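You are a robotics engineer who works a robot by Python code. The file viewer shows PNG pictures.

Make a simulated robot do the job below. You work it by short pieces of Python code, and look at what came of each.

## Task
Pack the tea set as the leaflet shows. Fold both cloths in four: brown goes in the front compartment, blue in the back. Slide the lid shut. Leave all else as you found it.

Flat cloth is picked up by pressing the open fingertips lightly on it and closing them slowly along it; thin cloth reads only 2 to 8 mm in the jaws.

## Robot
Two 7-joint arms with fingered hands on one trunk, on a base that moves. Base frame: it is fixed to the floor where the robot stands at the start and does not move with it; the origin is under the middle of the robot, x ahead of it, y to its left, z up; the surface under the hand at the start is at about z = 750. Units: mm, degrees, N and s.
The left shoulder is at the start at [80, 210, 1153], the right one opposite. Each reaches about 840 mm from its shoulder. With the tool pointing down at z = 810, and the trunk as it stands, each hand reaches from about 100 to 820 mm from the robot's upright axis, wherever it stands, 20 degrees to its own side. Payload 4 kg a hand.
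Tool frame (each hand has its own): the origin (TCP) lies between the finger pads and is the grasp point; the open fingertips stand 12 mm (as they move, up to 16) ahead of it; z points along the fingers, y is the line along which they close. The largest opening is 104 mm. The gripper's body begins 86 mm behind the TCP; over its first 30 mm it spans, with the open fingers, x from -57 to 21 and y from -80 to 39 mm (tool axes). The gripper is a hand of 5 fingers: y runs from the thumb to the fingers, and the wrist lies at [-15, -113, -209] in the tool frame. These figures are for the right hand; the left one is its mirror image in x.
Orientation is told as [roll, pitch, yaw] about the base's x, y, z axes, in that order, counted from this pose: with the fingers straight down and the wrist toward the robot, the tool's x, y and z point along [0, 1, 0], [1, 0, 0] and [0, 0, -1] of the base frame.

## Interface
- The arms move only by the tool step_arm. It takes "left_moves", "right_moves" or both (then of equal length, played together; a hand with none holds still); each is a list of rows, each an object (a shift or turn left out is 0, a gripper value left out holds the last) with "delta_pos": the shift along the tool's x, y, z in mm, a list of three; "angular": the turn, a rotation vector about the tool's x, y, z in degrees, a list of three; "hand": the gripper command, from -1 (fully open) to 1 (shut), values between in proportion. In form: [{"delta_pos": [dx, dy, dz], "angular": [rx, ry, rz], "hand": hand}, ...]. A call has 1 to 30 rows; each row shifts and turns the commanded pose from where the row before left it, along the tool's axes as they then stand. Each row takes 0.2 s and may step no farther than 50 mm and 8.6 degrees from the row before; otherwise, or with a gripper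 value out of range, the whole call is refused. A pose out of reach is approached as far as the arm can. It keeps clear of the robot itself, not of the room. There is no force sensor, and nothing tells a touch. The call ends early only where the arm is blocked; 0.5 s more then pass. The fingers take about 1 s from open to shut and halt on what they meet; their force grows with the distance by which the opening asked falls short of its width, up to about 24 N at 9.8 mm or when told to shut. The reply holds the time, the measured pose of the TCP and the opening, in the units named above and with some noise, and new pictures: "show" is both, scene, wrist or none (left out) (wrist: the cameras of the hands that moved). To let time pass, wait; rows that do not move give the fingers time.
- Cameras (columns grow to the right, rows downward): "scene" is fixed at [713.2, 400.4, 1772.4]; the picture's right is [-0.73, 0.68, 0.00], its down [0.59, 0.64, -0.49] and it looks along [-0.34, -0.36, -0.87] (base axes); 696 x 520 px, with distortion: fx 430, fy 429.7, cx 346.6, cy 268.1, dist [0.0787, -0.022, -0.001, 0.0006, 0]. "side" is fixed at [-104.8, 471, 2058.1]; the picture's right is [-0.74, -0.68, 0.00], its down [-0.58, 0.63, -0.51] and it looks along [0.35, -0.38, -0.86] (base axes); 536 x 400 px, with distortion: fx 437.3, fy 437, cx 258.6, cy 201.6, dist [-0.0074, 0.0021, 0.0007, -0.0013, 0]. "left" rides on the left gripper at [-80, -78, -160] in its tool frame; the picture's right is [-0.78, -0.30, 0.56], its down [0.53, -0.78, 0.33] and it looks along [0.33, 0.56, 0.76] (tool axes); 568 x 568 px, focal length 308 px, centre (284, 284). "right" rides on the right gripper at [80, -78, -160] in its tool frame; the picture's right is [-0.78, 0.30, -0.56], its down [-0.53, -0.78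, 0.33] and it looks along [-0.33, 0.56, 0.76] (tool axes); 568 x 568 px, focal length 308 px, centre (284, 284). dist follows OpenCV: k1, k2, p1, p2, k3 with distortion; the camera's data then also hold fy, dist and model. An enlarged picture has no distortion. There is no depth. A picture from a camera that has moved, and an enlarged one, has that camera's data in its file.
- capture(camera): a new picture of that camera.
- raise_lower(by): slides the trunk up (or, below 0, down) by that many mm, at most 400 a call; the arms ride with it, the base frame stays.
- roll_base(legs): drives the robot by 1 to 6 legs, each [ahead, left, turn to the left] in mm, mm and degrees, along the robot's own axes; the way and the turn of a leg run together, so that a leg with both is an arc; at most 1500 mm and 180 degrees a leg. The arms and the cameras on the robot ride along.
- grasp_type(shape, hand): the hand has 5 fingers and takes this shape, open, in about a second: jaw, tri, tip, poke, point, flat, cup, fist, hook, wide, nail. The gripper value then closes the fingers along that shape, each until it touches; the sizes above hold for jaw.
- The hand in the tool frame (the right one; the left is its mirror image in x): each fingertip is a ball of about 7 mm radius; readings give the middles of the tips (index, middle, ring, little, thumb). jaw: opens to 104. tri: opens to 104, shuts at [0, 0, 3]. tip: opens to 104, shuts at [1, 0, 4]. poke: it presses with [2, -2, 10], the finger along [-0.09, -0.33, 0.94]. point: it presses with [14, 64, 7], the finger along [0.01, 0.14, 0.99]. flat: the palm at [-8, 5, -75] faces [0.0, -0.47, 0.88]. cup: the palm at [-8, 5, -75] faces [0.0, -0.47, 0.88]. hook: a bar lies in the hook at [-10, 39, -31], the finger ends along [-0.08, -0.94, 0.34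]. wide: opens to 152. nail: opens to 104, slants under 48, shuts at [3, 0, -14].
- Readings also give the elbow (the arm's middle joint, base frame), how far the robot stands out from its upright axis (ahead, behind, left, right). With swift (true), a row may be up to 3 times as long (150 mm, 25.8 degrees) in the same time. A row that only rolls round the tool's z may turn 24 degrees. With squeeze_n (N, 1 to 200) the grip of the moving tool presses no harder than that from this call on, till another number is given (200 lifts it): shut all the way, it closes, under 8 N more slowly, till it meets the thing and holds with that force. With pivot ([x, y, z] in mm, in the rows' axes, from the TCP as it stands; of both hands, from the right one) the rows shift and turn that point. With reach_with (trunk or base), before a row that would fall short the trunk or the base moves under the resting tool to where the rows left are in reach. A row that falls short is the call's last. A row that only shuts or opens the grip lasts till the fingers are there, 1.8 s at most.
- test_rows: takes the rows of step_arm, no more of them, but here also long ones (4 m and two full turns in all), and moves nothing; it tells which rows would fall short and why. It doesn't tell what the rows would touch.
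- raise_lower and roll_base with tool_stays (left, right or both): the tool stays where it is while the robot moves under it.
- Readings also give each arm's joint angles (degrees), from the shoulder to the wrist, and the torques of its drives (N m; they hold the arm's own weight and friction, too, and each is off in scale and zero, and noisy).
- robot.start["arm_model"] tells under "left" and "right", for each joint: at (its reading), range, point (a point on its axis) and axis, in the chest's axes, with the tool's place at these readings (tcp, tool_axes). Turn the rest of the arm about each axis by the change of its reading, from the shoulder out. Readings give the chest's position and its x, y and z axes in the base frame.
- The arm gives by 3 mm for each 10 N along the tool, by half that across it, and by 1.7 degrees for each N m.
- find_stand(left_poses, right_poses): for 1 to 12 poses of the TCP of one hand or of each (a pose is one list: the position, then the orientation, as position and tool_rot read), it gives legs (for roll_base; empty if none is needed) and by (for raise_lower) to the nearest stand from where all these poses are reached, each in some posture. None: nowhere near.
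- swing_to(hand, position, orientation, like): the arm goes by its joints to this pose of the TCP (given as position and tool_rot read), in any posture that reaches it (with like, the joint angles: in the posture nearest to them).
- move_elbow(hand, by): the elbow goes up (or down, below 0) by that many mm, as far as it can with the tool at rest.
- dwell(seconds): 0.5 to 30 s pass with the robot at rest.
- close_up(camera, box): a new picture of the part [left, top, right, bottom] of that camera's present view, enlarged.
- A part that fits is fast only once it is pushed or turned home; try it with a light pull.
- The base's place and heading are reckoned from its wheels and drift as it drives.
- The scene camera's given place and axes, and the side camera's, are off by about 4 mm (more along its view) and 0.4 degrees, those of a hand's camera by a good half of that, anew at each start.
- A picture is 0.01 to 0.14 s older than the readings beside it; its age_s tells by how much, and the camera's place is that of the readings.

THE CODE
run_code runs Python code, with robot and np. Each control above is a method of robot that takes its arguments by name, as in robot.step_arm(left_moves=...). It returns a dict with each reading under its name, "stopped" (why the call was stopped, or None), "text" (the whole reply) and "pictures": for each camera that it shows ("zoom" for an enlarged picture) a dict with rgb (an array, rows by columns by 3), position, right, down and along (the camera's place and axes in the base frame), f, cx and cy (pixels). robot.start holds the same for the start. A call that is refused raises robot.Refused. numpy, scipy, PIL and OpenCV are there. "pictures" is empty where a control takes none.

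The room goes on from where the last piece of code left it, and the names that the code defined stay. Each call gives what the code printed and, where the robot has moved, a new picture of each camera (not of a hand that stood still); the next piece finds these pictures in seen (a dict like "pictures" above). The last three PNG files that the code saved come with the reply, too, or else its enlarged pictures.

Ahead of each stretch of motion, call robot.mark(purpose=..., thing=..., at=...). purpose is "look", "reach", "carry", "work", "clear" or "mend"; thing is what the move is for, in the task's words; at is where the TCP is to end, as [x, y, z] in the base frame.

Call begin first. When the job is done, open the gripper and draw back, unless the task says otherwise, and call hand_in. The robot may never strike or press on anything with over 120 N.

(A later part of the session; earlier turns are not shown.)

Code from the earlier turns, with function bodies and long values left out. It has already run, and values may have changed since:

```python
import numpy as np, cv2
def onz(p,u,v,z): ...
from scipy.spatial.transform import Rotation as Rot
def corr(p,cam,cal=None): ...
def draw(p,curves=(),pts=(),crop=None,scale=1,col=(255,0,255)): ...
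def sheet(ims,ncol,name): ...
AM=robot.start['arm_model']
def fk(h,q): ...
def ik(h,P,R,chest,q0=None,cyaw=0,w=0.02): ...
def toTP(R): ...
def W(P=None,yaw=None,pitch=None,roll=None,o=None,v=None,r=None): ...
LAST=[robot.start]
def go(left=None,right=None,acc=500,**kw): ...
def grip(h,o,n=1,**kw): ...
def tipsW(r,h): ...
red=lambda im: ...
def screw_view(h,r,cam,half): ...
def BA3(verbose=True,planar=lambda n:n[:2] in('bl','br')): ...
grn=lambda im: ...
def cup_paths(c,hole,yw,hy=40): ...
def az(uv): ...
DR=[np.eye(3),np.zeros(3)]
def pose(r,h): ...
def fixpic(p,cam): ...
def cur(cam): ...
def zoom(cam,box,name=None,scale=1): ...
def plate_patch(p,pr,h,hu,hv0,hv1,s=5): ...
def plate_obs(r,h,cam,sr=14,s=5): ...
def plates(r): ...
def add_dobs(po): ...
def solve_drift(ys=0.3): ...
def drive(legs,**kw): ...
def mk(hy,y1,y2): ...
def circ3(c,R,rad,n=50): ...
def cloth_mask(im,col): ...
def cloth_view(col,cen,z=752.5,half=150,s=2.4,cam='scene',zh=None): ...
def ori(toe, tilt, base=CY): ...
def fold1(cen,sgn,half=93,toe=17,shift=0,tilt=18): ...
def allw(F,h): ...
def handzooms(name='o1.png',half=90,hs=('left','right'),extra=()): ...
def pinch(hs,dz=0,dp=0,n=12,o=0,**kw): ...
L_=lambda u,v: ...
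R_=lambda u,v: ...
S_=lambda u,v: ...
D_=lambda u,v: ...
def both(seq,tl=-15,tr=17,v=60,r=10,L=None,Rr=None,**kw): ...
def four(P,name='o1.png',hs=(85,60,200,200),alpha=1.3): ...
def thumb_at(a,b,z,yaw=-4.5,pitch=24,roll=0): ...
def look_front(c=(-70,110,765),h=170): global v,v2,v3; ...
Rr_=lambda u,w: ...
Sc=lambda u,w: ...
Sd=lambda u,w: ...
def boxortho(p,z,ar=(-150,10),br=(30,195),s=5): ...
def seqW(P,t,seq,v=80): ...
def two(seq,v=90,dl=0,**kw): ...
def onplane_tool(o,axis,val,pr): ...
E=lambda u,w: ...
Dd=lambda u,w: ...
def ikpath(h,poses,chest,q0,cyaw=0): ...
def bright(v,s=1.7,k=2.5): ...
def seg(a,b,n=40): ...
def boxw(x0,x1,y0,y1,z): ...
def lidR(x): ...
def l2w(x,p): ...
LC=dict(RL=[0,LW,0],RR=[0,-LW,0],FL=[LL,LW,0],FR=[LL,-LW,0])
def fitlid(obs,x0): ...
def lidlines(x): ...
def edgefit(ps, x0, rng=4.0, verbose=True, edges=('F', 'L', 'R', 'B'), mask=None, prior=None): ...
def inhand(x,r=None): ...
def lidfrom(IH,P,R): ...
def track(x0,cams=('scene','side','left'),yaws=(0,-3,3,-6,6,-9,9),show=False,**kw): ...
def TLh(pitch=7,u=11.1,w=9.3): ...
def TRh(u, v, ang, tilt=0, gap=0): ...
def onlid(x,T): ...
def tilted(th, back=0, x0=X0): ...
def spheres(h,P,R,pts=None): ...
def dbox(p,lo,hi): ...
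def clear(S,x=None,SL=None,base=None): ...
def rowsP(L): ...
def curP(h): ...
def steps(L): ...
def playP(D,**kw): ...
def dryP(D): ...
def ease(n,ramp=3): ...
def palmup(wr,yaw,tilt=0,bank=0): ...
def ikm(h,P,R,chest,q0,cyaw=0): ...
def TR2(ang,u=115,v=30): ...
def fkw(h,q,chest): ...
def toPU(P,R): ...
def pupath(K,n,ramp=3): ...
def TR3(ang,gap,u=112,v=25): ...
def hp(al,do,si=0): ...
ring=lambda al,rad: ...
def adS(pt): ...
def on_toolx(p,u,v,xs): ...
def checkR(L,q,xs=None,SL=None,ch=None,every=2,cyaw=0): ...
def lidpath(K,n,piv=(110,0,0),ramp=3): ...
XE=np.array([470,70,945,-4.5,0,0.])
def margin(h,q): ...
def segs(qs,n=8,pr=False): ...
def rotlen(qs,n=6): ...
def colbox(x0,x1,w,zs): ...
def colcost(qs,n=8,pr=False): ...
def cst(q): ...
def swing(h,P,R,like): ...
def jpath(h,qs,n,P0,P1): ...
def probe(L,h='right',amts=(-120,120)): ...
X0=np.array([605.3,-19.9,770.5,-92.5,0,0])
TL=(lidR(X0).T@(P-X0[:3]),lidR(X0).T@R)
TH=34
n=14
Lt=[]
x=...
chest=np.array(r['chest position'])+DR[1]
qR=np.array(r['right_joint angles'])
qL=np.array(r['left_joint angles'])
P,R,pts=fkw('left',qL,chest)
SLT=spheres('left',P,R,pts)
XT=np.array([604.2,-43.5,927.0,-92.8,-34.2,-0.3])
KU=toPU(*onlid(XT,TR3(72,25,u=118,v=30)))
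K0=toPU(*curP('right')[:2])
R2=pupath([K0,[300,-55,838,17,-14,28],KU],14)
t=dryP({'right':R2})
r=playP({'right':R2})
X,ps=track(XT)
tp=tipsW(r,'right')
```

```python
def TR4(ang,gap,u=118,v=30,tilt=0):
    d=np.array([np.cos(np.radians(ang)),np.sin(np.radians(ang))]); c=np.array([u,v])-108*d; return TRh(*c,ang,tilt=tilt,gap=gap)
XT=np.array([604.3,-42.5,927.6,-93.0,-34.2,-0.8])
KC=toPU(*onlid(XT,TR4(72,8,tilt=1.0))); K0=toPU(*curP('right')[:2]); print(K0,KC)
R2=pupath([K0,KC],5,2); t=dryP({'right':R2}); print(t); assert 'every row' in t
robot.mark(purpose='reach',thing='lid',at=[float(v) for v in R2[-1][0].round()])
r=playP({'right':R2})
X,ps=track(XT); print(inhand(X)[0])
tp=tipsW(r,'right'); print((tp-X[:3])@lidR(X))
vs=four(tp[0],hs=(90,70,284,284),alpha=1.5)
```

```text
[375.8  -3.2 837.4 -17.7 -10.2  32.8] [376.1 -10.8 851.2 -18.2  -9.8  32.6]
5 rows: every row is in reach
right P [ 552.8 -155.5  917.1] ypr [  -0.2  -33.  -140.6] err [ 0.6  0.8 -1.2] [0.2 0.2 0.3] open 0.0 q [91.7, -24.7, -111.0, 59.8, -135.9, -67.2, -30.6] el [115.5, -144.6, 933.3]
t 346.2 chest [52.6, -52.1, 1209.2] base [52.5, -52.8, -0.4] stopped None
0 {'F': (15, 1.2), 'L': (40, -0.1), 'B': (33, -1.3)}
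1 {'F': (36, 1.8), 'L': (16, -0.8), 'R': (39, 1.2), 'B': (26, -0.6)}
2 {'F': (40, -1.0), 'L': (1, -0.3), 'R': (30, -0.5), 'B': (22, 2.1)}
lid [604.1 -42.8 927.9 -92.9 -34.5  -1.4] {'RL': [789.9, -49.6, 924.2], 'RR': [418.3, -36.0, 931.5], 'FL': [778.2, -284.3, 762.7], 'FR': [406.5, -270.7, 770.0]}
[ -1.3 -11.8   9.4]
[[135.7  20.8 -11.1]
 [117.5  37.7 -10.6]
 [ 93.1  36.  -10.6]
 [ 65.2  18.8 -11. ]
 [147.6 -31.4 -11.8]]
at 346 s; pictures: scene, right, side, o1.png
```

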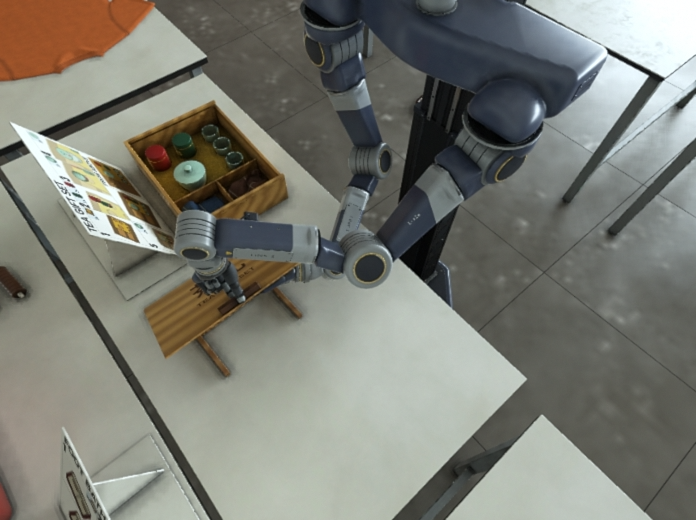

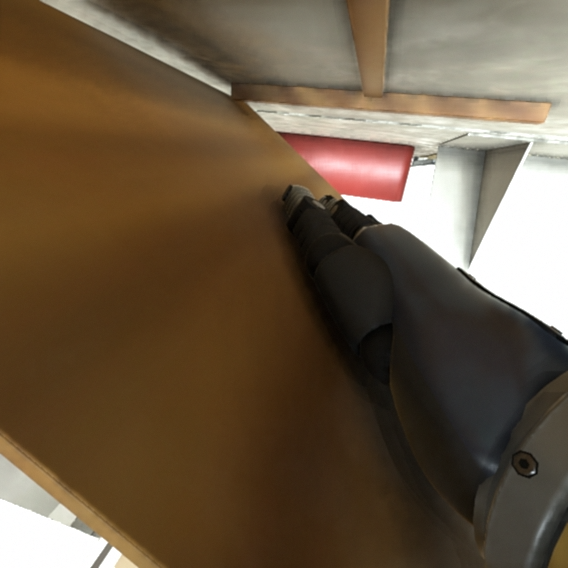

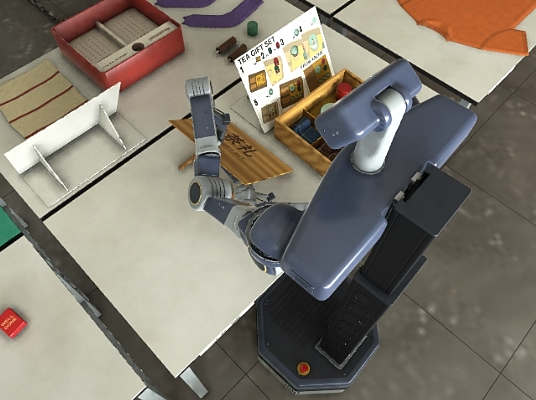

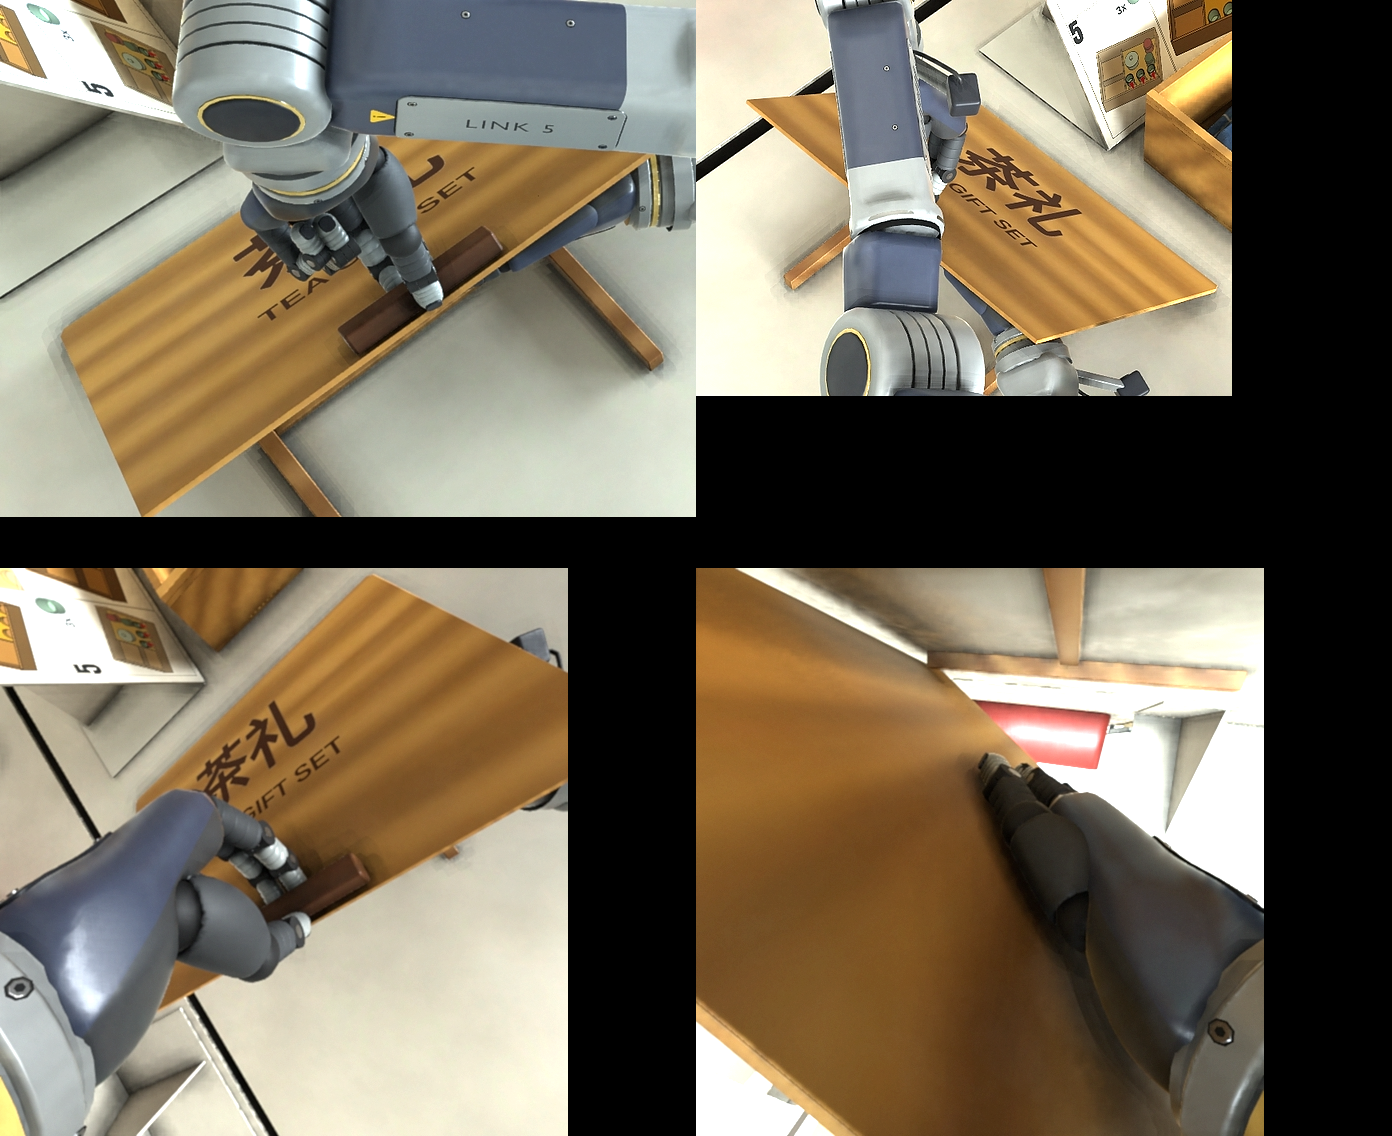

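```python
XC=np.array([604.2,-42.7,927.8,-92.9,-34.3,-0.8])
def relT(h,x):
    P,R,_=curP(h); return lidR(x).T@(P-x[:3]),lidR(x).T@R
TL=relT('left',XC); TRc=relT('right',XC)
def both(LP,TL=None,TR=None,dR=(0,0,0),dL=(0,0,0)):
    TL=TL or globals()['TL']; TR=TR or globals()['TRc']; n=len(LP)-1; L=[];R_=[]
    for i,x in enumerate(LP):
        s=min(1,i/3)
        L.append((*onlid(x,(TL[0]+s*np.array(dL),TL[1])),0)); R_.append((*onlid(x,(TR[0]+s*np.array(dR),TR[1])),104))
    return {'left':L,'right':R_}
for K in ([XC,[590,15,935,-82,-2,0],[530,75,945,-48,0,0],XE],
          [XC,[600,20,935,-82,-2,0],[570,110,945,-48,0,0],[520,130,945,-4.5,0,0]],
          [XC,[590,20,960,-84,-2,0],[520,90,990,-48,0,0],[470,110,1000,-4.5,0,0]],
          [XC,[570,30,935,-86,-2,0],[470,120,940,-50,0,0],[420,160,940,-4.5,0,0]]):
    LP=lidpath(K,30); D=both(LP,dR=(0,0,1.5)); t=dryP(D); print(steps(D['left']),t)
    import re; m=re.search(r'row (\d+)',t.split('rows:')[1]); print(LP[int(m.group(1))] if m else None)
```

```text
(30, np.float64(11.8), np.float64(5.3)) 30 rows: right hand would fall short: row 18, 19, 20, 21, 22, 23, 24, 25, 26, 27, 28 (row 18: joint 1, 5 at its end (1 is at the shoulder); short by 5.0 mm and 3.0 degrees; another posture of the arm reaches the last pose; with reach_with the robot looks for a place fr
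[530.1  75.  945.  -48.1  -0.    0. ]
(30, np.float64(13.7), np.float64(5.3)) 30 rows: right hand would fall short: row 16, 17, 18, 19, 20, 21, 22, 23, 24, 25, 26, 27, 28 (row 16: joint 1, 5 at its end (1 is at the shoulder); short by 13.0 mm and 5.0 degrees; another posture of the arm reaches the last pose; with reach_with the robot looks for a
[580.4  93.6 944.2 -57.   -0.1   0. ]
(30, np.float64(13.4), np.float64(5.4)) 30 rows: right hand would fall short: row 19, 20, 21, 22, 23, 24, 25, 26, 27, 28, 29 (row 19: joint 1, 5 at its end (1 is at the shoulder); short by 3.0 mm and 2.0 degrees; another posture of the arm reaches the last pose; with reach_with the robot looks for a place fr
[514.2  93.7 991.3 -44.5   0.    0. ]
(30, np.float64(17.8), np.float64(5.5)) 30 rows: right hand would fall short: row 21, 22, 23, 24, 25, 26, 27, 28, 29 (row 21: joint 3, 5 at its end (1 is at the shoulder); short by 3.0 mm and 2.0 degrees; another posture of the arm reaches the last pose; with reach_with the robot looks for a place from which
[447.5 138.3 940.  -36.7   0.    0. ]
at 346 s; pictures: scene, side
```

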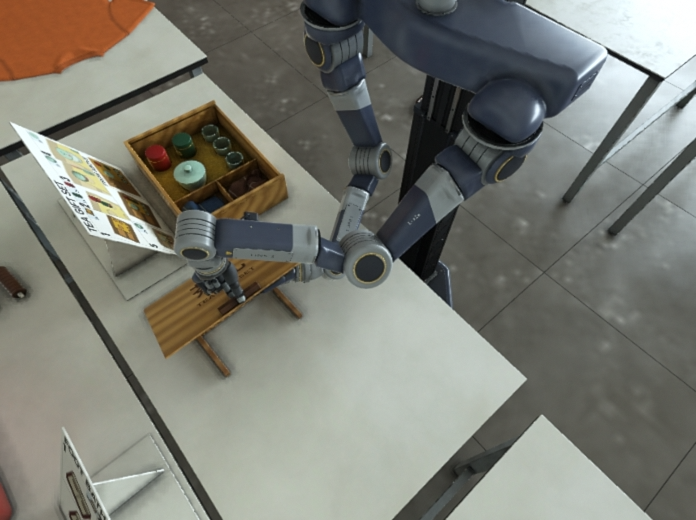

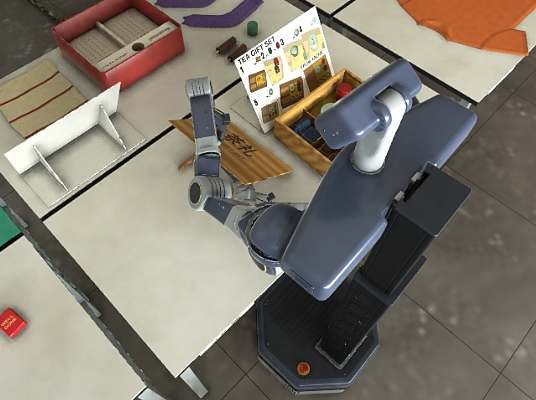

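```python
r=LAST[0]; chest=np.array(r['chest position'])+DR[1]; qR=np.array(r['right_joint angles'])
def selfmotion(h,q,ch,n=60,step=5):
    out=[]; P0,R0_,pts=fk(h,q); prev=None; rg=np.array(AM[h]['range'])
    def J(q):
        P,R,_=fk(h,q); return np.array([np.concatenate([(fk(h,q+d)[0]-P),200*Rot.from_matrix(fk(h,q+d)[1]@R.T).as_rotvec()])/0.01 for d in 0.01*np.eye(7)]).T
    for i in range(n):
        j=J(q); nv=np.linalg.svd(j)[2][-1]
        if prev is None: nv*=-np.sign(fk(h,q+nv)[2][3][2]-fk(h,q)[2][3][2])
        elif nv@prev<0: nv=-nv
        prev=nv; q=q+step*nv
        P,R,_=fk(h,q); q=q+np.linalg.pinv(J(q))@np.concatenate([P0-P,200*Rot.from_matrix(R0_@R.T).as_rotvec()])
        out.append((q.copy(),fk(h,q)[2][3]+ch))
        if (q<rg[:,0]).any() or (q>rg[:,1]).any(): break
    return out
for xl in ([567,21,938,-78,0,0],[550,15,938,-78,0,0],[540,40,938,-68,0,0],[520,40,938,-68,0,0]):
    LP=lidpath([XC,xl],10); q=qR
    for P,R,_ in both(LP)['right']: q,e,pts=ik('right',P,R,chest,q)
    print(xl,q.round(),pts[3].round(),pts[5].round(),{k:l2w(np.array(xl,float),v).round().tolist() for k,v in LC.items()})
    for qq,el in selfmotion('right',q,chest)[::7]: print('    ',qq.round(),el.round())
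```

```text
[567, 21, 938, -78, 0, 0] [  80.  -10. -113.   72. -144.  -57.  -51.] [ 107. -223.  913.] [349. -52. 860.] {'RL': [749.0, 60.0, 938.0], 'RR': [385.0, -18.0, 938.0], 'FL': [808.0, -219.0, 938.0], 'FR': [444.0, -297.0, 938.0]}
     [  82.   -9. -117.   72. -142.  -58.  -52.] [ 110. -228.  912.]
     [ 103.   -6. -143.   72. -134.  -60.  -55.] [ 125. -247.  909.]
[550, 15, 938, -78, 0, 0] [  70.   -4. -111.   75. -134.  -61.  -56.] [ 110. -255.  910.] [332. -58. 860.] {'RL': [732.0, 54.0, 938.0], 'RR': [368.0, -24.0, 938.0], 'FL': [791.0, -225.0, 938.0], 'FR': [427.0, -303.0, 938.0]}
     [  73.   -4. -115.   75. -133.  -61.  -56.] [ 112. -258.  909.]
     [  96.   -2. -141.   75. -130.  -63.  -58.] [ 120. -266.  909.]
[540, 40, 938, -68, 0, 0] [  74.   -2. -115.   76. -139.  -53.  -47.] [ 114. -265.  909.] [338. -70. 860.] {'RL': [712.0, 110.0, 938.0], 'RR': [368.0, -30.0, 938.0], 'FL': [819.0, -155.0, 938.0], 'FR': [474.0, -294.0, 938.0]}
     [  77.   -2. -118.   76. -139.  -54.  -48.] [ 116. -267.  909.]
     [ 101.   -1. -144.   76. -137.  -54.  -49.] [ 120. -271.  909.]
[520, 40, 938, -68, 0, 0] [  66.    4. -117.   78. -128.  -60.  -54.] [ 129. -299.  911.] [318. -70. 860.] {'RL': [692.0, 110.0, 938.0], 'RR': [348.0, -30.0, 938.0], 'FL': [799.0, -155.0, 938.0], 'FR': [454.0, -294.0, 938.0]}
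     [  70.    4. -120.   78. -128.  -59.  -54.] [ 127. -297.  911.]
     [  95.    2. -143.   78. -131.  -58.  -53.] [ 119. -290.  910.]
at 346 s; pictures: none, as the robot has not moved
```

```python
for K in ([XC,[560,15,940,-82,-6,0],[505,30,955,-64,0,0],[465,55,960,-35,0,0],[470,70,960,-4.5,0,0]],
          [XC,[545,10,940,-84,-6,0],[480,25,950,-68,0,0],[445,55,955,-38,0,0],[470,75,955,-4.5,0,0]],
          [XC,[545,10,945,-84,-6,0],[490,10,965,-68,0,0],[455,30,965,-38,0,0],[470,60,960,-4.5,0,0]]):
    LP=lidpath(K,30); D=both(LP,dR=(0,0,1.5)); t=dryP(D); print(steps(D['left']),t)
    m=re.search(r'row (\d+)',t.split('rows:')[1]); print(LP[int(m.group(1))] if m else None)
    q=qR; ql=np.array(r['left_joint angles'])
    for i,((P,R,_),(Pl,Rl,_)) in enumerate(zip(D['right'],D['left'])):
        q,e,pts=ik('right',P,R,chest,q); ql,el,pl=ik('left',Pl,Rl,chest,ql)
        if i%3==0: print('  ',i,q.round(),pts[3].round(),clear(spheres('right',P,R,pts),None,spheres('left',Pl,Rl,pl)),ql.round(),l2w(LP[i],LC['FR']).round(),l2w(LP[i],LC['FL']).round())
```

```text
(30, np.float64(13.5), np.float64(4.6)) 30 rows: every row is in reach
None
   0 [  92.  -25. -111.   59. -136.  -67.  -30.] [ 119. -144.  934.] {'table': 35, 'box': 175, 'left': 25} [ -12.   67.  -37.   46.   39. -101.  -54.] [ 406. -270.  769.] [ 778. -286.  765.]
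   3 [  91.  -24. -112.   60. -140.  -68.  -36.] [ 117. -149.  932.] {'table': 50, 'box': 178, 'left': 23} [  -5.   62.  -33.   55.   43. -102.  -55.] [ 403. -276.  807.] [ 775. -288.  804.]
   6 [  85.  -19. -112.   64. -142.  -66.  -45.] [ 106. -174.  924.] {'table': 52, 'box': 170, 'left': 23} [   3.   53.  -27.   69.   48. -102.  -54.] [ 406. -285.  867.] [ 778. -272.  866.]
   9 [  75.  -12. -111.   72. -138.  -63.  -52.] [ 101. -217.  914.] {'table': 60, 'box': 144, 'left': 23} [   8.   46.  -23.   81.   50. -103.  -50.] [ 416. -292.  911.] [ 784. -239.  911.]
   12 [  66.    6. -120.   82. -121.  -63.  -60.] [ 134. -310.  912.] {'table': 73, 'box': 79, 'left': 23} [  11.   37.  -20.   96.   47. -103.  -40.] [ 439. -304.  946.] [ 791. -184.  946.]
   15 [  65.   17. -125.   87. -118.  -58.  -54.] [ 159. -360.  926.] {'table': 79, 'box': 49, 'left': 23} [  12.   30.  -20.  108.   41. -103.  -30.] [ 484. -306.  957.] [ 803. -114.  957.]
   18 [  60.   24. -122.   88. -120.  -52.  -43.] [ 183. -386.  939.] {'table': 81, 'box': 30, 'left': 23} [  13.   26.  -20.  116.   33. -103.  -21.] [ 537. -290.  959.] [809. -36. 959.]
   21 [  52.   32. -118.   86. -122.  -50.  -30.] [ 222. -406.  960.] {'table': 82, 'box': 27, 'left': 23} [  12.   22.  -21.  123.   23. -104.  -11.] [ 592. -261.  960.] [805.  44. 960.]
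   24 [  42.   41. -116.   81. -125.  -51.  -15.] [ 272. -413.  989.] {'table': 82, 'box': 42, 'left': 23} [  10.   19.  -22.  126.   13. -104.   -2.] [ 649. -222.  960.] [795. 120. 960.]
   27 [  31.   50. -114.   72. -128.  -56.    1.] [ 324. -400. 1022.] {'table': 82, 'box': 63, 'left': 23} [   7.   19.  -24.  127.    3. -105.    8.] [ 707. -171.  960.] [780. 194. 960.]
   30 [  24.   54. -114.   64. -129.  -60.   11.] [ 351. -383. 1040.] {'table': 82, 'box': 75, 'left': 23} [   6.   20.  -24.  126.   -2. -106.   14.] [ 740. -138.  960.] [769. 233. 960.]
(30, np.float64(18.3), np.float64(4.6)) 30 rows: every row is in reach
None
   0 [  92.  -25. -111.   59. -136.  -67.  -30.] [ 119. -144.  934.] {'table': 35, 'box': 175, 'left': 25} [ -12.   67.  -37.   46.   39. -101.  -54.] [ 406. -270.  769.] [ 778. -286.  765.]
   3 [  90.  -23. -111.   61. -139.  -68.  -37.] [ 114. -152.  931.] {'table': 51, 'box': 176, 'left': 23} [  -5.   61.  -33.   56.   43. -102.  -54.] [ 399. -277.  809.] [ 771. -290.  806.]
   6 [  81.  -18. -110.   66. -139.  -68.  -48.] [ 101. -183.  922.] {'table': 53, 'box': 168, 'left': 23} [   3.   52.  -27.   72.   48. -103.  -54.] [ 392. -286.  870.] [ 764. -278.  869.]
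   9 [  66.   -8. -108.   74. -131.  -68.  -57.] [ 101. -239.  911.] {'table': 61, 'box': 134, 'left': 23} [   8.   43.  -23.   85.   50. -104.  -50.] [ 390. -292.  914.] [ 759. -248.  914.]
   12 [  61.   14. -128.   85. -111.  -74.  -66.] [ 160. -345.  921.] {'table': 70, 'box': 60, 'left': 23} [  12.   32.  -21.  104.   47. -105.  -39.] [ 402. -307.  947.] [ 756. -190.  947.]
   15 [  60.   23. -132.   89. -109.  -69.  -60.] [ 184. -382.  938.] {'table': 74, 'box': 43, 'left': 23} [  13.   26.  -20.  114.   40. -105.  -30.] [ 450. -307.  952.] [ 771. -119.  952.]
   18 [  56.   29. -130.   90. -110.  -62.  -50.] [ 209. -403.  954.] {'table': 76, 'box': 30, 'left': 23} [  14.   21.  -20.  122.   32. -105.  -21.] [ 508. -290.  954.] [782. -39. 954.]
   21 [  49.   36. -126.   88. -113.  -58.  -37.] [ 245. -416.  975.] {'table': 77, 'box': 33, 'left': 23} [  13.   17.  -21.  127.   23. -104.  -13.] [ 568. -260.  955.] [784.  43. 955.]
   24 [  39.   45. -122.   82. -116.  -57.  -21.] [ 292. -415. 1004.] {'table': 77, 'box': 50, 'left': 23} [  11.   16.  -22.  129.   13. -104.   -3.] [ 633. -219.  955.] [781. 122. 955.]
   27 [  28.   53. -119.   71. -119.  -60.   -3.] [ 342. -394. 1038.] {'table': 77, 'box': 69, 'left': 23} [   8.   17.  -23.  128.    3. -104.    7.] [ 702. -167.  955.] [775. 198. 955.]
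   30 [  21.   57. -119.   63. -121.  -64.    8.] [ 367. -372. 1055.] {'table': 77, 'box': 83, 'left': 23} [   7.   19.  -24.  126.   -2. -104.   13.] [ 740. -133.  955.] [769. 238. 955.]
(30, np.float64(15.8), np.float64(4.6)) 30 rows: every row is in reach
None
   0 [  92.  -25. -111.   59. -136.  -67.  -30.] [ 119. -144.  934.] {'table': 35, 'box': 175, 'left': 25} [ -12.   67.  -37.   46.   39. -101.  -54.] [ 406. -270.  769.] [ 778. -286.  765.]
   3 [  89.  -24. -111.   60. -139.  -69.  -37.] [ 113. -151.  932.] {'table': 51, 'box': 179, 'left': 23} [  -5.   61.  -33.   57.   43. -103.  -54.] [ 398. -274.  809.] [ 769. -287.  806.]
   6 [  80.  -18. -110.   66. -139.  -68.  -48.] [ 100. -181.  922.] {'table': 55, 'box': 171, 'left': 23} [   4.   52.  -27.   72.   48. -104.  -54.] [ 390. -282.  871.] [ 762. -274.  870.]
   9 [  65.   -8. -108.   75. -130.  -67.  -59.] [ 102. -241.  911.] {'table': 67, 'box': 133, 'left': 23} [   8.   44.  -23.   85.   51. -105.  -49.] [ 390. -293.  920.] [ 759. -249.  920.]
   12 [  63.   16. -128.   89. -109.  -72.  -67.] [ 162. -355.  924.] {'table': 85, 'box': 58, 'left': 23} [  10.   35.  -21.  102.   48. -105.  -36.] [ 411. -318.  961.] [ 765. -202.  961.]
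   15 [  63.   26. -133.   93. -107.  -67.  -59.] [ 186. -401.  947.] {'table': 87, 'box': 39, 'left': 23} [  10.   30.  -21.  112.   40. -104.  -25.] [ 460. -328.  965.] [ 781. -140.  965.]
   18 [  59.   34. -131.   93. -108.  -62.  -48.] [ 212. -424.  968.] {'table': 87, 'box': 35, 'left': 23} [   9.   25.  -22.  119.   31. -104.  -16.] [ 518. -314.  965.] [792. -63. 965.]
   21 [  52.   41. -127.   90. -111.  -58.  -35.] [ 248. -436.  992.] {'table': 87, 'box': 40, 'left': 23} [   8.   22.  -23.  124.   21. -105.   -7.] [ 578. -285.  965.] [794.  18. 965.]
   24 [  42.   49. -124.   84. -115.  -58.  -19.] [ 294. -433. 1021.] {'table': 86, 'box': 49, 'left': 23} [   7.   20.  -24.  127.   11. -105.    2.] [ 641. -243.  964.] [789.  98. 964.]
   27 [  31.   56. -122.   73. -118.  -61.   -2.] [ 343. -408. 1050.] {'table': 84, 'box': 66, 'left': 23} [   5.   20.  -25.  126.    1. -105.   11.] [ 705. -186.  962.] [778. 179. 962.]
   30 [  23.   59. -121.   65. -120.  -65.    8.] [ 366. -384. 1063.] {'table': 82, 'box': 79, 'left': 23} [   4.   21.  -25.  125.   -4. -106.   16.] [ 740. -148.  960.] [769. 223. 960.]
at 346 s; pictures: scene, side
```

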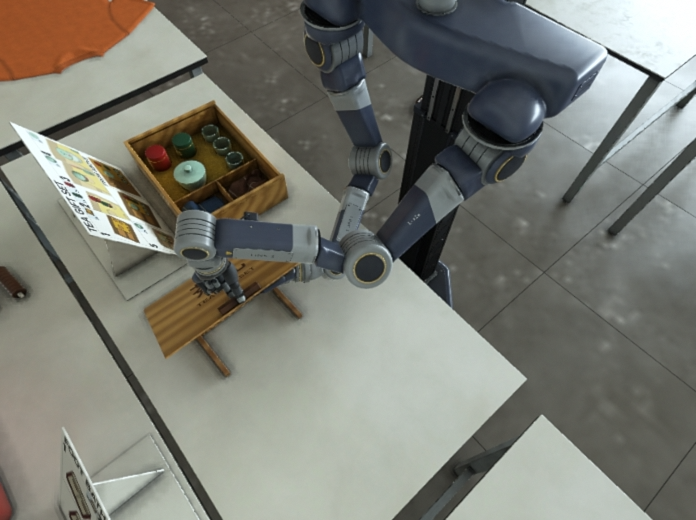

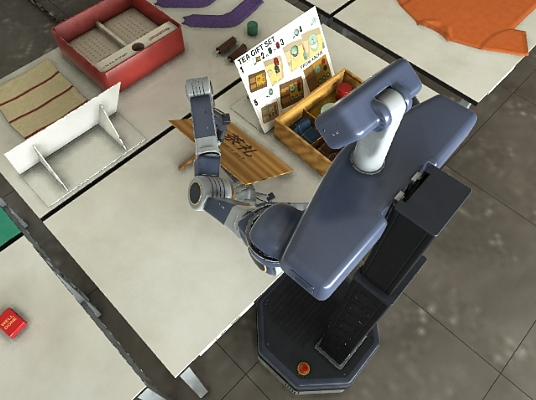

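```python
XA=np.array([492,15,968,-66,0,0.])
LP=lidpath([XC,[548,10,946,-84,-7,0],XA],17,ramp=4); D=both(LP,dR=(0,0,1.5)); t=dryP(D); print(steps(D['left']),t); assert 'every row' in t
robot.mark(purpose='carry',thing='lid',at=[float(v) for v in D['left'][-1][0].round()])
r=playP(D); print(r['left_fingertips'])
X,ps=track(XA,show=True); print(inhand(X)[0]); tp=tipsW(r,'right'); print((tp-X[:3])@lidR(X)); print((tipsW(r,'left')-X[:3])@lidR(X))
```

```text
(17, np.float64(11.0), np.float64(4.0)) 17 rows: every row is in reach
left P [498.9   5.3 978.4] ypr [-65.8   2.7   0.8] err [ 2.2  1.4 -0.3] [ 0.2 -0.2 -0.1] open 14.4 q [10.3, 33.7, -19.8, 106.8, 44.9, -105.6, -31.7] el [277.3, 187.9, 950.4]
right P [ 490.6  -95.8 1025.7] ypr [  5.8 -27.5 179.8] err [ 0.4  0.8 -0.7] [-0.1  0.5 -0. ] open 0.0 q [56.6, 23.2, -127.4, 91.7, -103.7, -72.0, -66.4] el [187.8, -382.4, 938.5]
t 350.1 chest [52.0, -52.2, 1209.2] base [52.5, -52.8, -0.4] stopped None
[[-9.5, 14.0, 3.3], [8.7, 14.0, 3.3], [25.4, -5.0, -65.5], [37.5, -5.4, -69.7], [0.1, -10.4, 2.8]]
0 {'F': (25, 0.5), 'L': (31, 0.2), 'R': (16, 2.0), 'B': (22, 0.2)}
1 {'F': (26, 1.2), 'L': (40, -0.0), 'R': (30, 0.3), 'B': (21, -2.2)}
2 {'F': (19, -2.4), 'R': (8, -1.2), 'B': (22, 2.0)}
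lid [493.7  16.  970.9 -66.1   0.7  -0.9] {'RL': [663.7, 91.4, 968.0], 'RR': [323.7, -59.4, 973.8], 'FL': [779.4, -169.2, 971.2], 'FR': [439.4, -320.1, 977.1]}
[ -0.5 -12.3   6.9]
[[135.6  18.6 -12.8]
 [117.3  35.8 -12.8]
 [ 92.8  34.1 -12.6]
 [ 64.9  17.  -12.7]
 [148.8 -34.3 -14.7]]
[[26.2 -9.   4.3]
 [26.1  9.2  4.8]
 [ 4.6 23.7 73.4]
 [ 4.  35.7 77.9]
 [ 1.8  0.5  4.2]]
at 350 s; pictures: scene, right, left, side, o1.png
```

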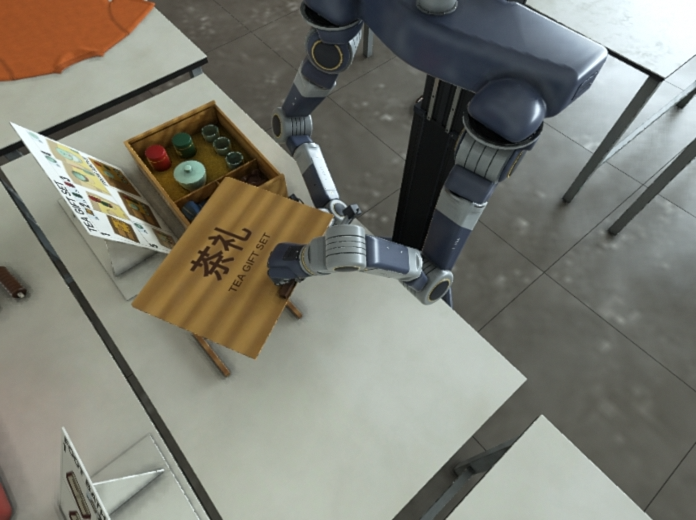

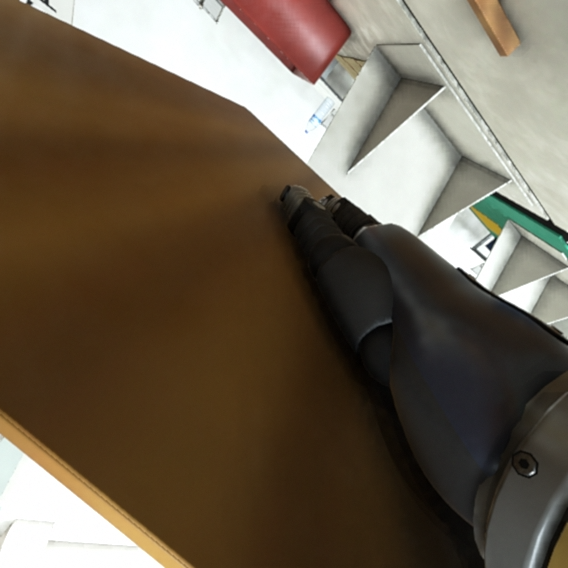

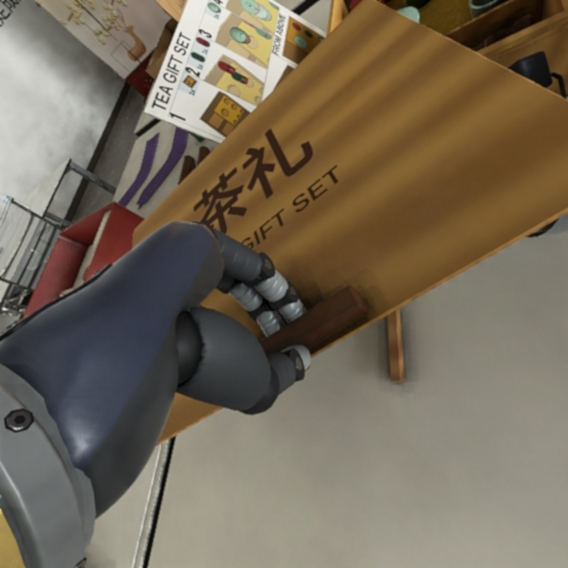

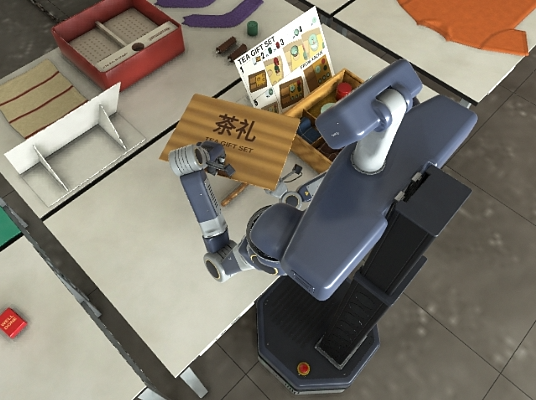

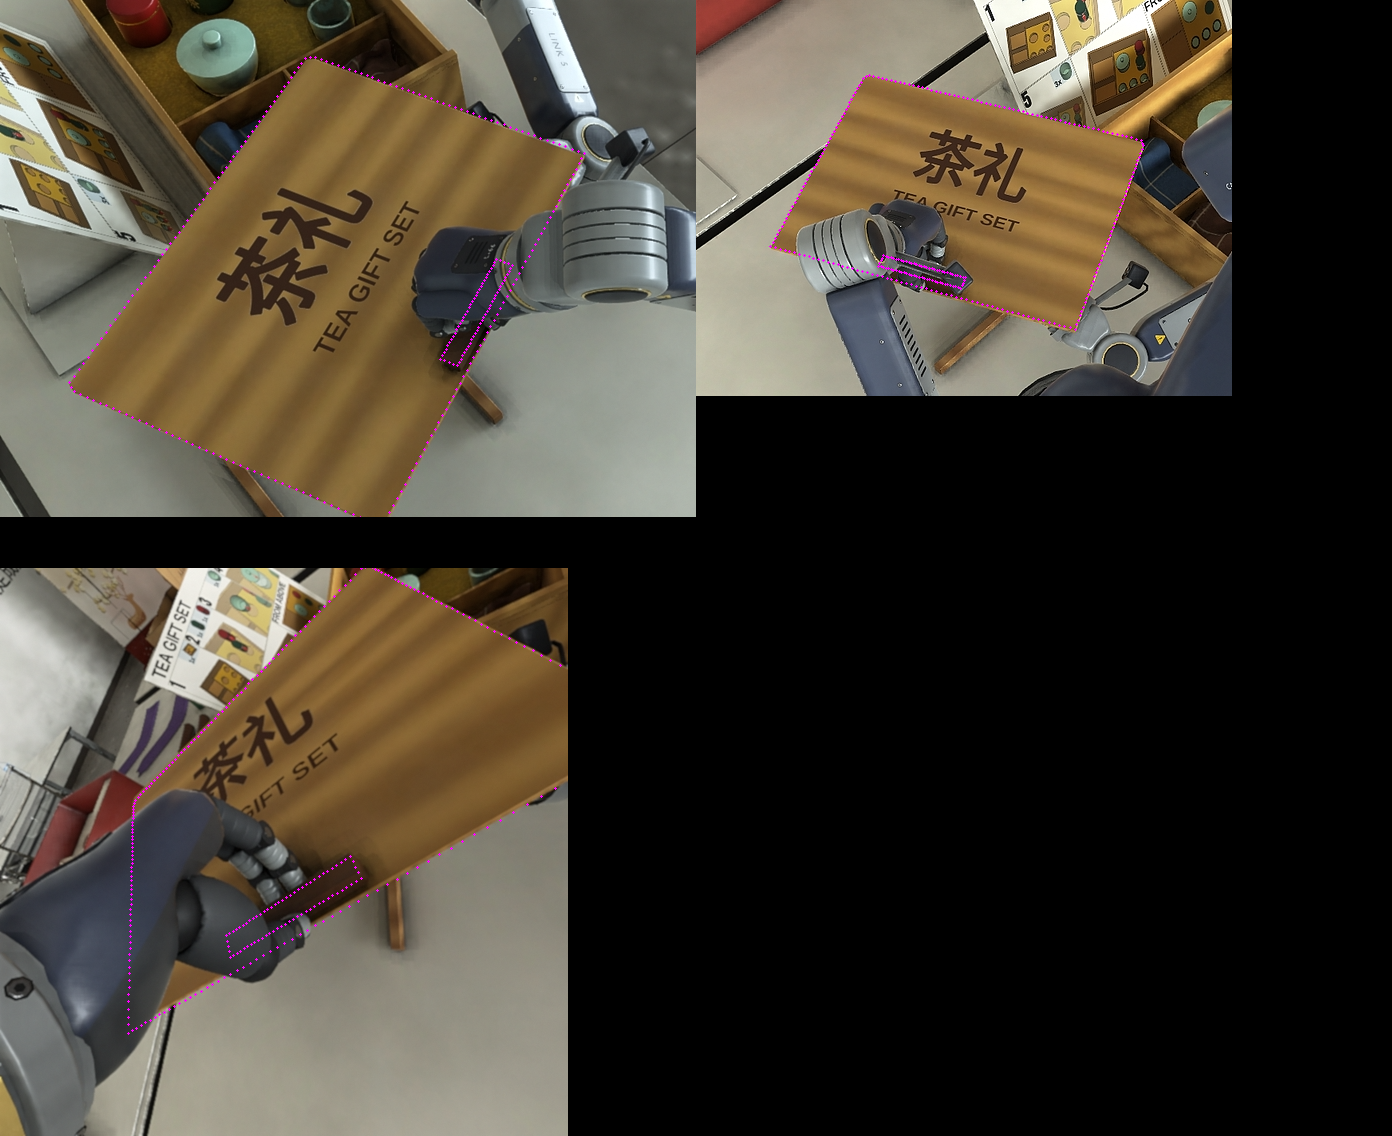

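```python
TL=relT('left',XA); TRc=relT('right',XA)
XE=np.array([475,65,965,0,0,0.])
LP=lidpath([XA,[462,40,968,-36,0,0],XE],19,ramp=4); D=both(LP); t=dryP(D); print(steps(D['left']),t); assert 'every row' in t
robot.mark(purpose='carry',thing='lid',at=[float(v) for v in D['left'][-1][0].round()])
r=playP(D); print(r['left_fingertips'])
X,ps=track(XE+[0,0,2,0,0,0],show=True); print(inhand(X)[0]); tp=tipsW(r,'right'); print((tp-X[:3])@lidR(X)); print((tipsW(r,'left')-X[:3])@lidR(X))
```

```text
(19, np.float64(5.9), np.float64(4.3)) 19 rows: every row is in reach
left P [487.9  67.4 976.2] ypr [0.1 3.  0.6] err [0.8 2.6 0.5] [ 0.  -0.2 -0.2] open 14.4 q [3.3, 22.8, -24.4, 124.8, -6.0, -108.2, 18.8] el [229.9, 171.5, 924.5]
right P [ 576.2   18.5 1023.1] ypr [ 71.6 -27.4 179.7] err [-0.   0.5 -0.3] [-0.4 -0.1 -0.2] open 0.0 q [18.8, 62.5, -122.6, 61.5, -119.3, -67.1, 13.1] el [378.3, -369.5, 1077.7]
t 354.4 chest [52.6, -52.2, 1209.2] base [52.5, -52.8, -0.4] stopped None
[[-9.5, 14.0, 3.3], [8.7, 14.0, 3.3], [25.4, -5.0, -65.5], [37.5, -5.4, -69.7], [0.1, -10.4, 2.8]]
0 {'F': (31, 0.4), 'L': (28, 0.4), 'R': (38, 0.4), 'B': (28, 0.8)}
1 {'F': (40, 1.3), 'L': (39, -0.3), 'R': (35, 0.6), 'B': (20, -0.4)}
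2 {'F': (32, -0.9), 'L': (1, 0.1), 'R': (15, -3.2), 'B': (23, 1.6)}
lid [478.3  68.3 968.2   0.7   0.7  -0.4] {'RL': [476.0, 254.3, 966.9], 'RR': [480.5, -117.7, 969.6], 'FL': [761.2, 257.7, 970.3], 'FR': [765.6, -114.3, 973.0]}
[  0.8 -10.1   7.4]
[[131.5  16.  -13.6]
 [115.1  32.8 -13. ]
 [ 90.6  31.4 -12.8]
 [ 62.5  14.7 -12.8]
 [146.8 -38.4 -14.8]]
[[ 23.8 -10.6   4.9]
 [ 23.9   7.6   5.2]
 [  2.3  23.3  73.5]
 [  1.9  35.3  77.9]
 [ -0.5  -0.8   4.6]]
at 354 s; pictures: scene, right, left, side, o1.png
```

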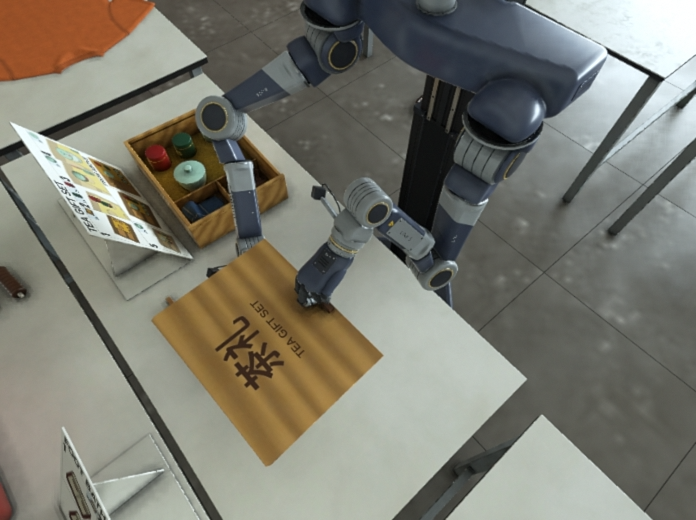

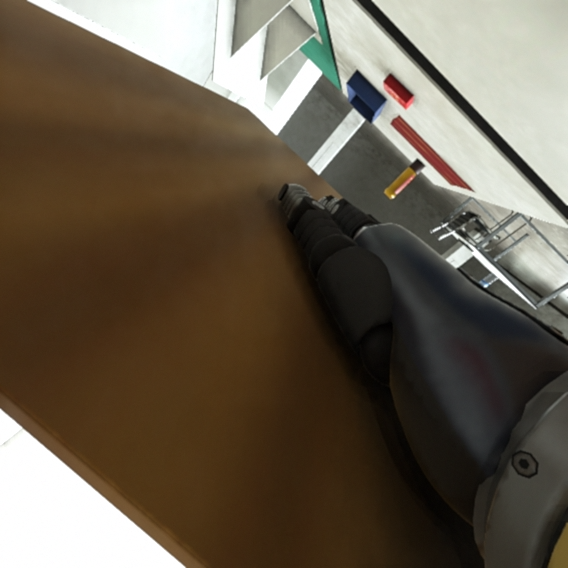

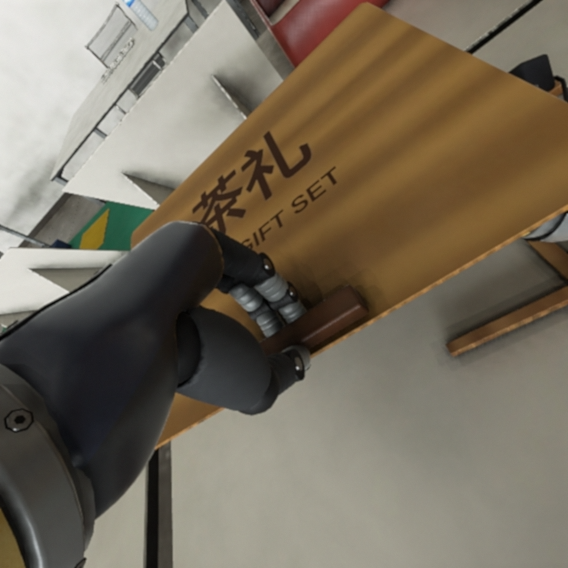

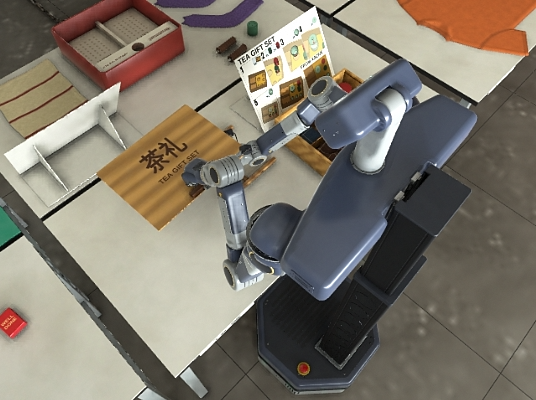

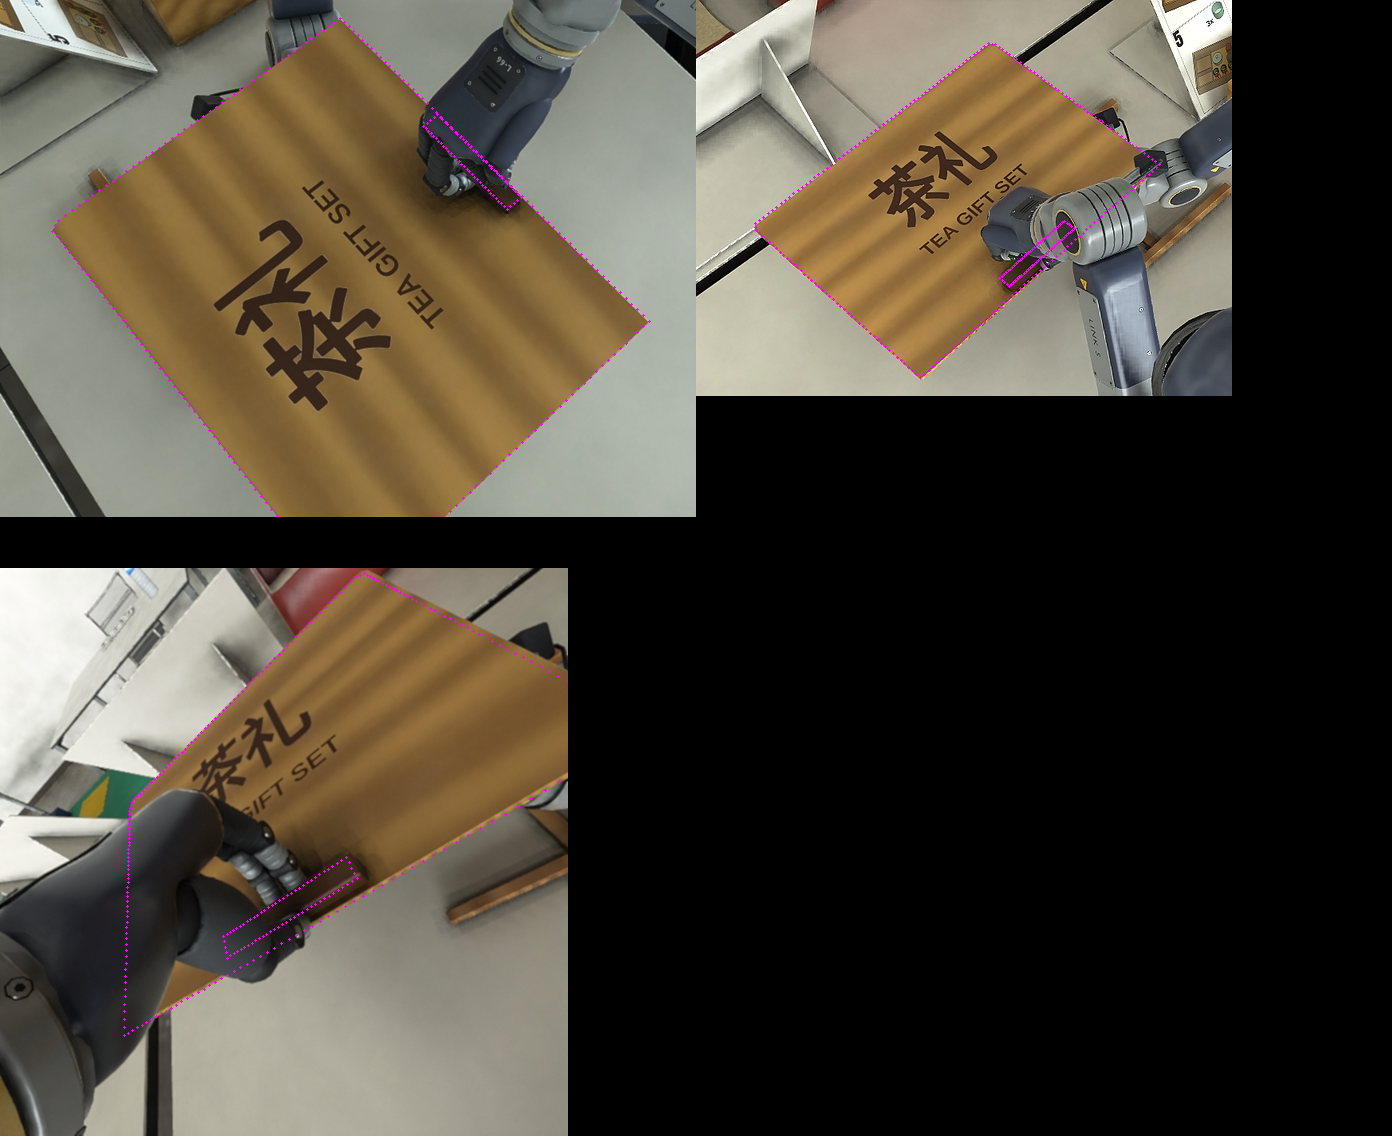

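```python
p=corr(cur('scene'),'scene'); p2=corr(cur('side'),'side')
circ=lambda c,rad,z:np.array([[c[0]+rad*np.cos(t),c[1]+rad*np.sin(t),z] for t in np.linspace(0,6.28,80)])
cb=[circ((-450,-626),300,0),circ((-335,-164),300,0),circ((-450,-626),300,750)]
print(onz(p,370,57,0),onz(p,565,202,0),onz(p,612,233,0))
sheet([draw(p,cb,scale=1.4),draw(p2,cb,scale=1.7)],2,'o1.png')
```

```text
[-1149.2 -1379.1     0. ] [-1059.   135.    -0.] [-1056.7   394.4    -0. ]
at 354 s; pictures: o1.png
```

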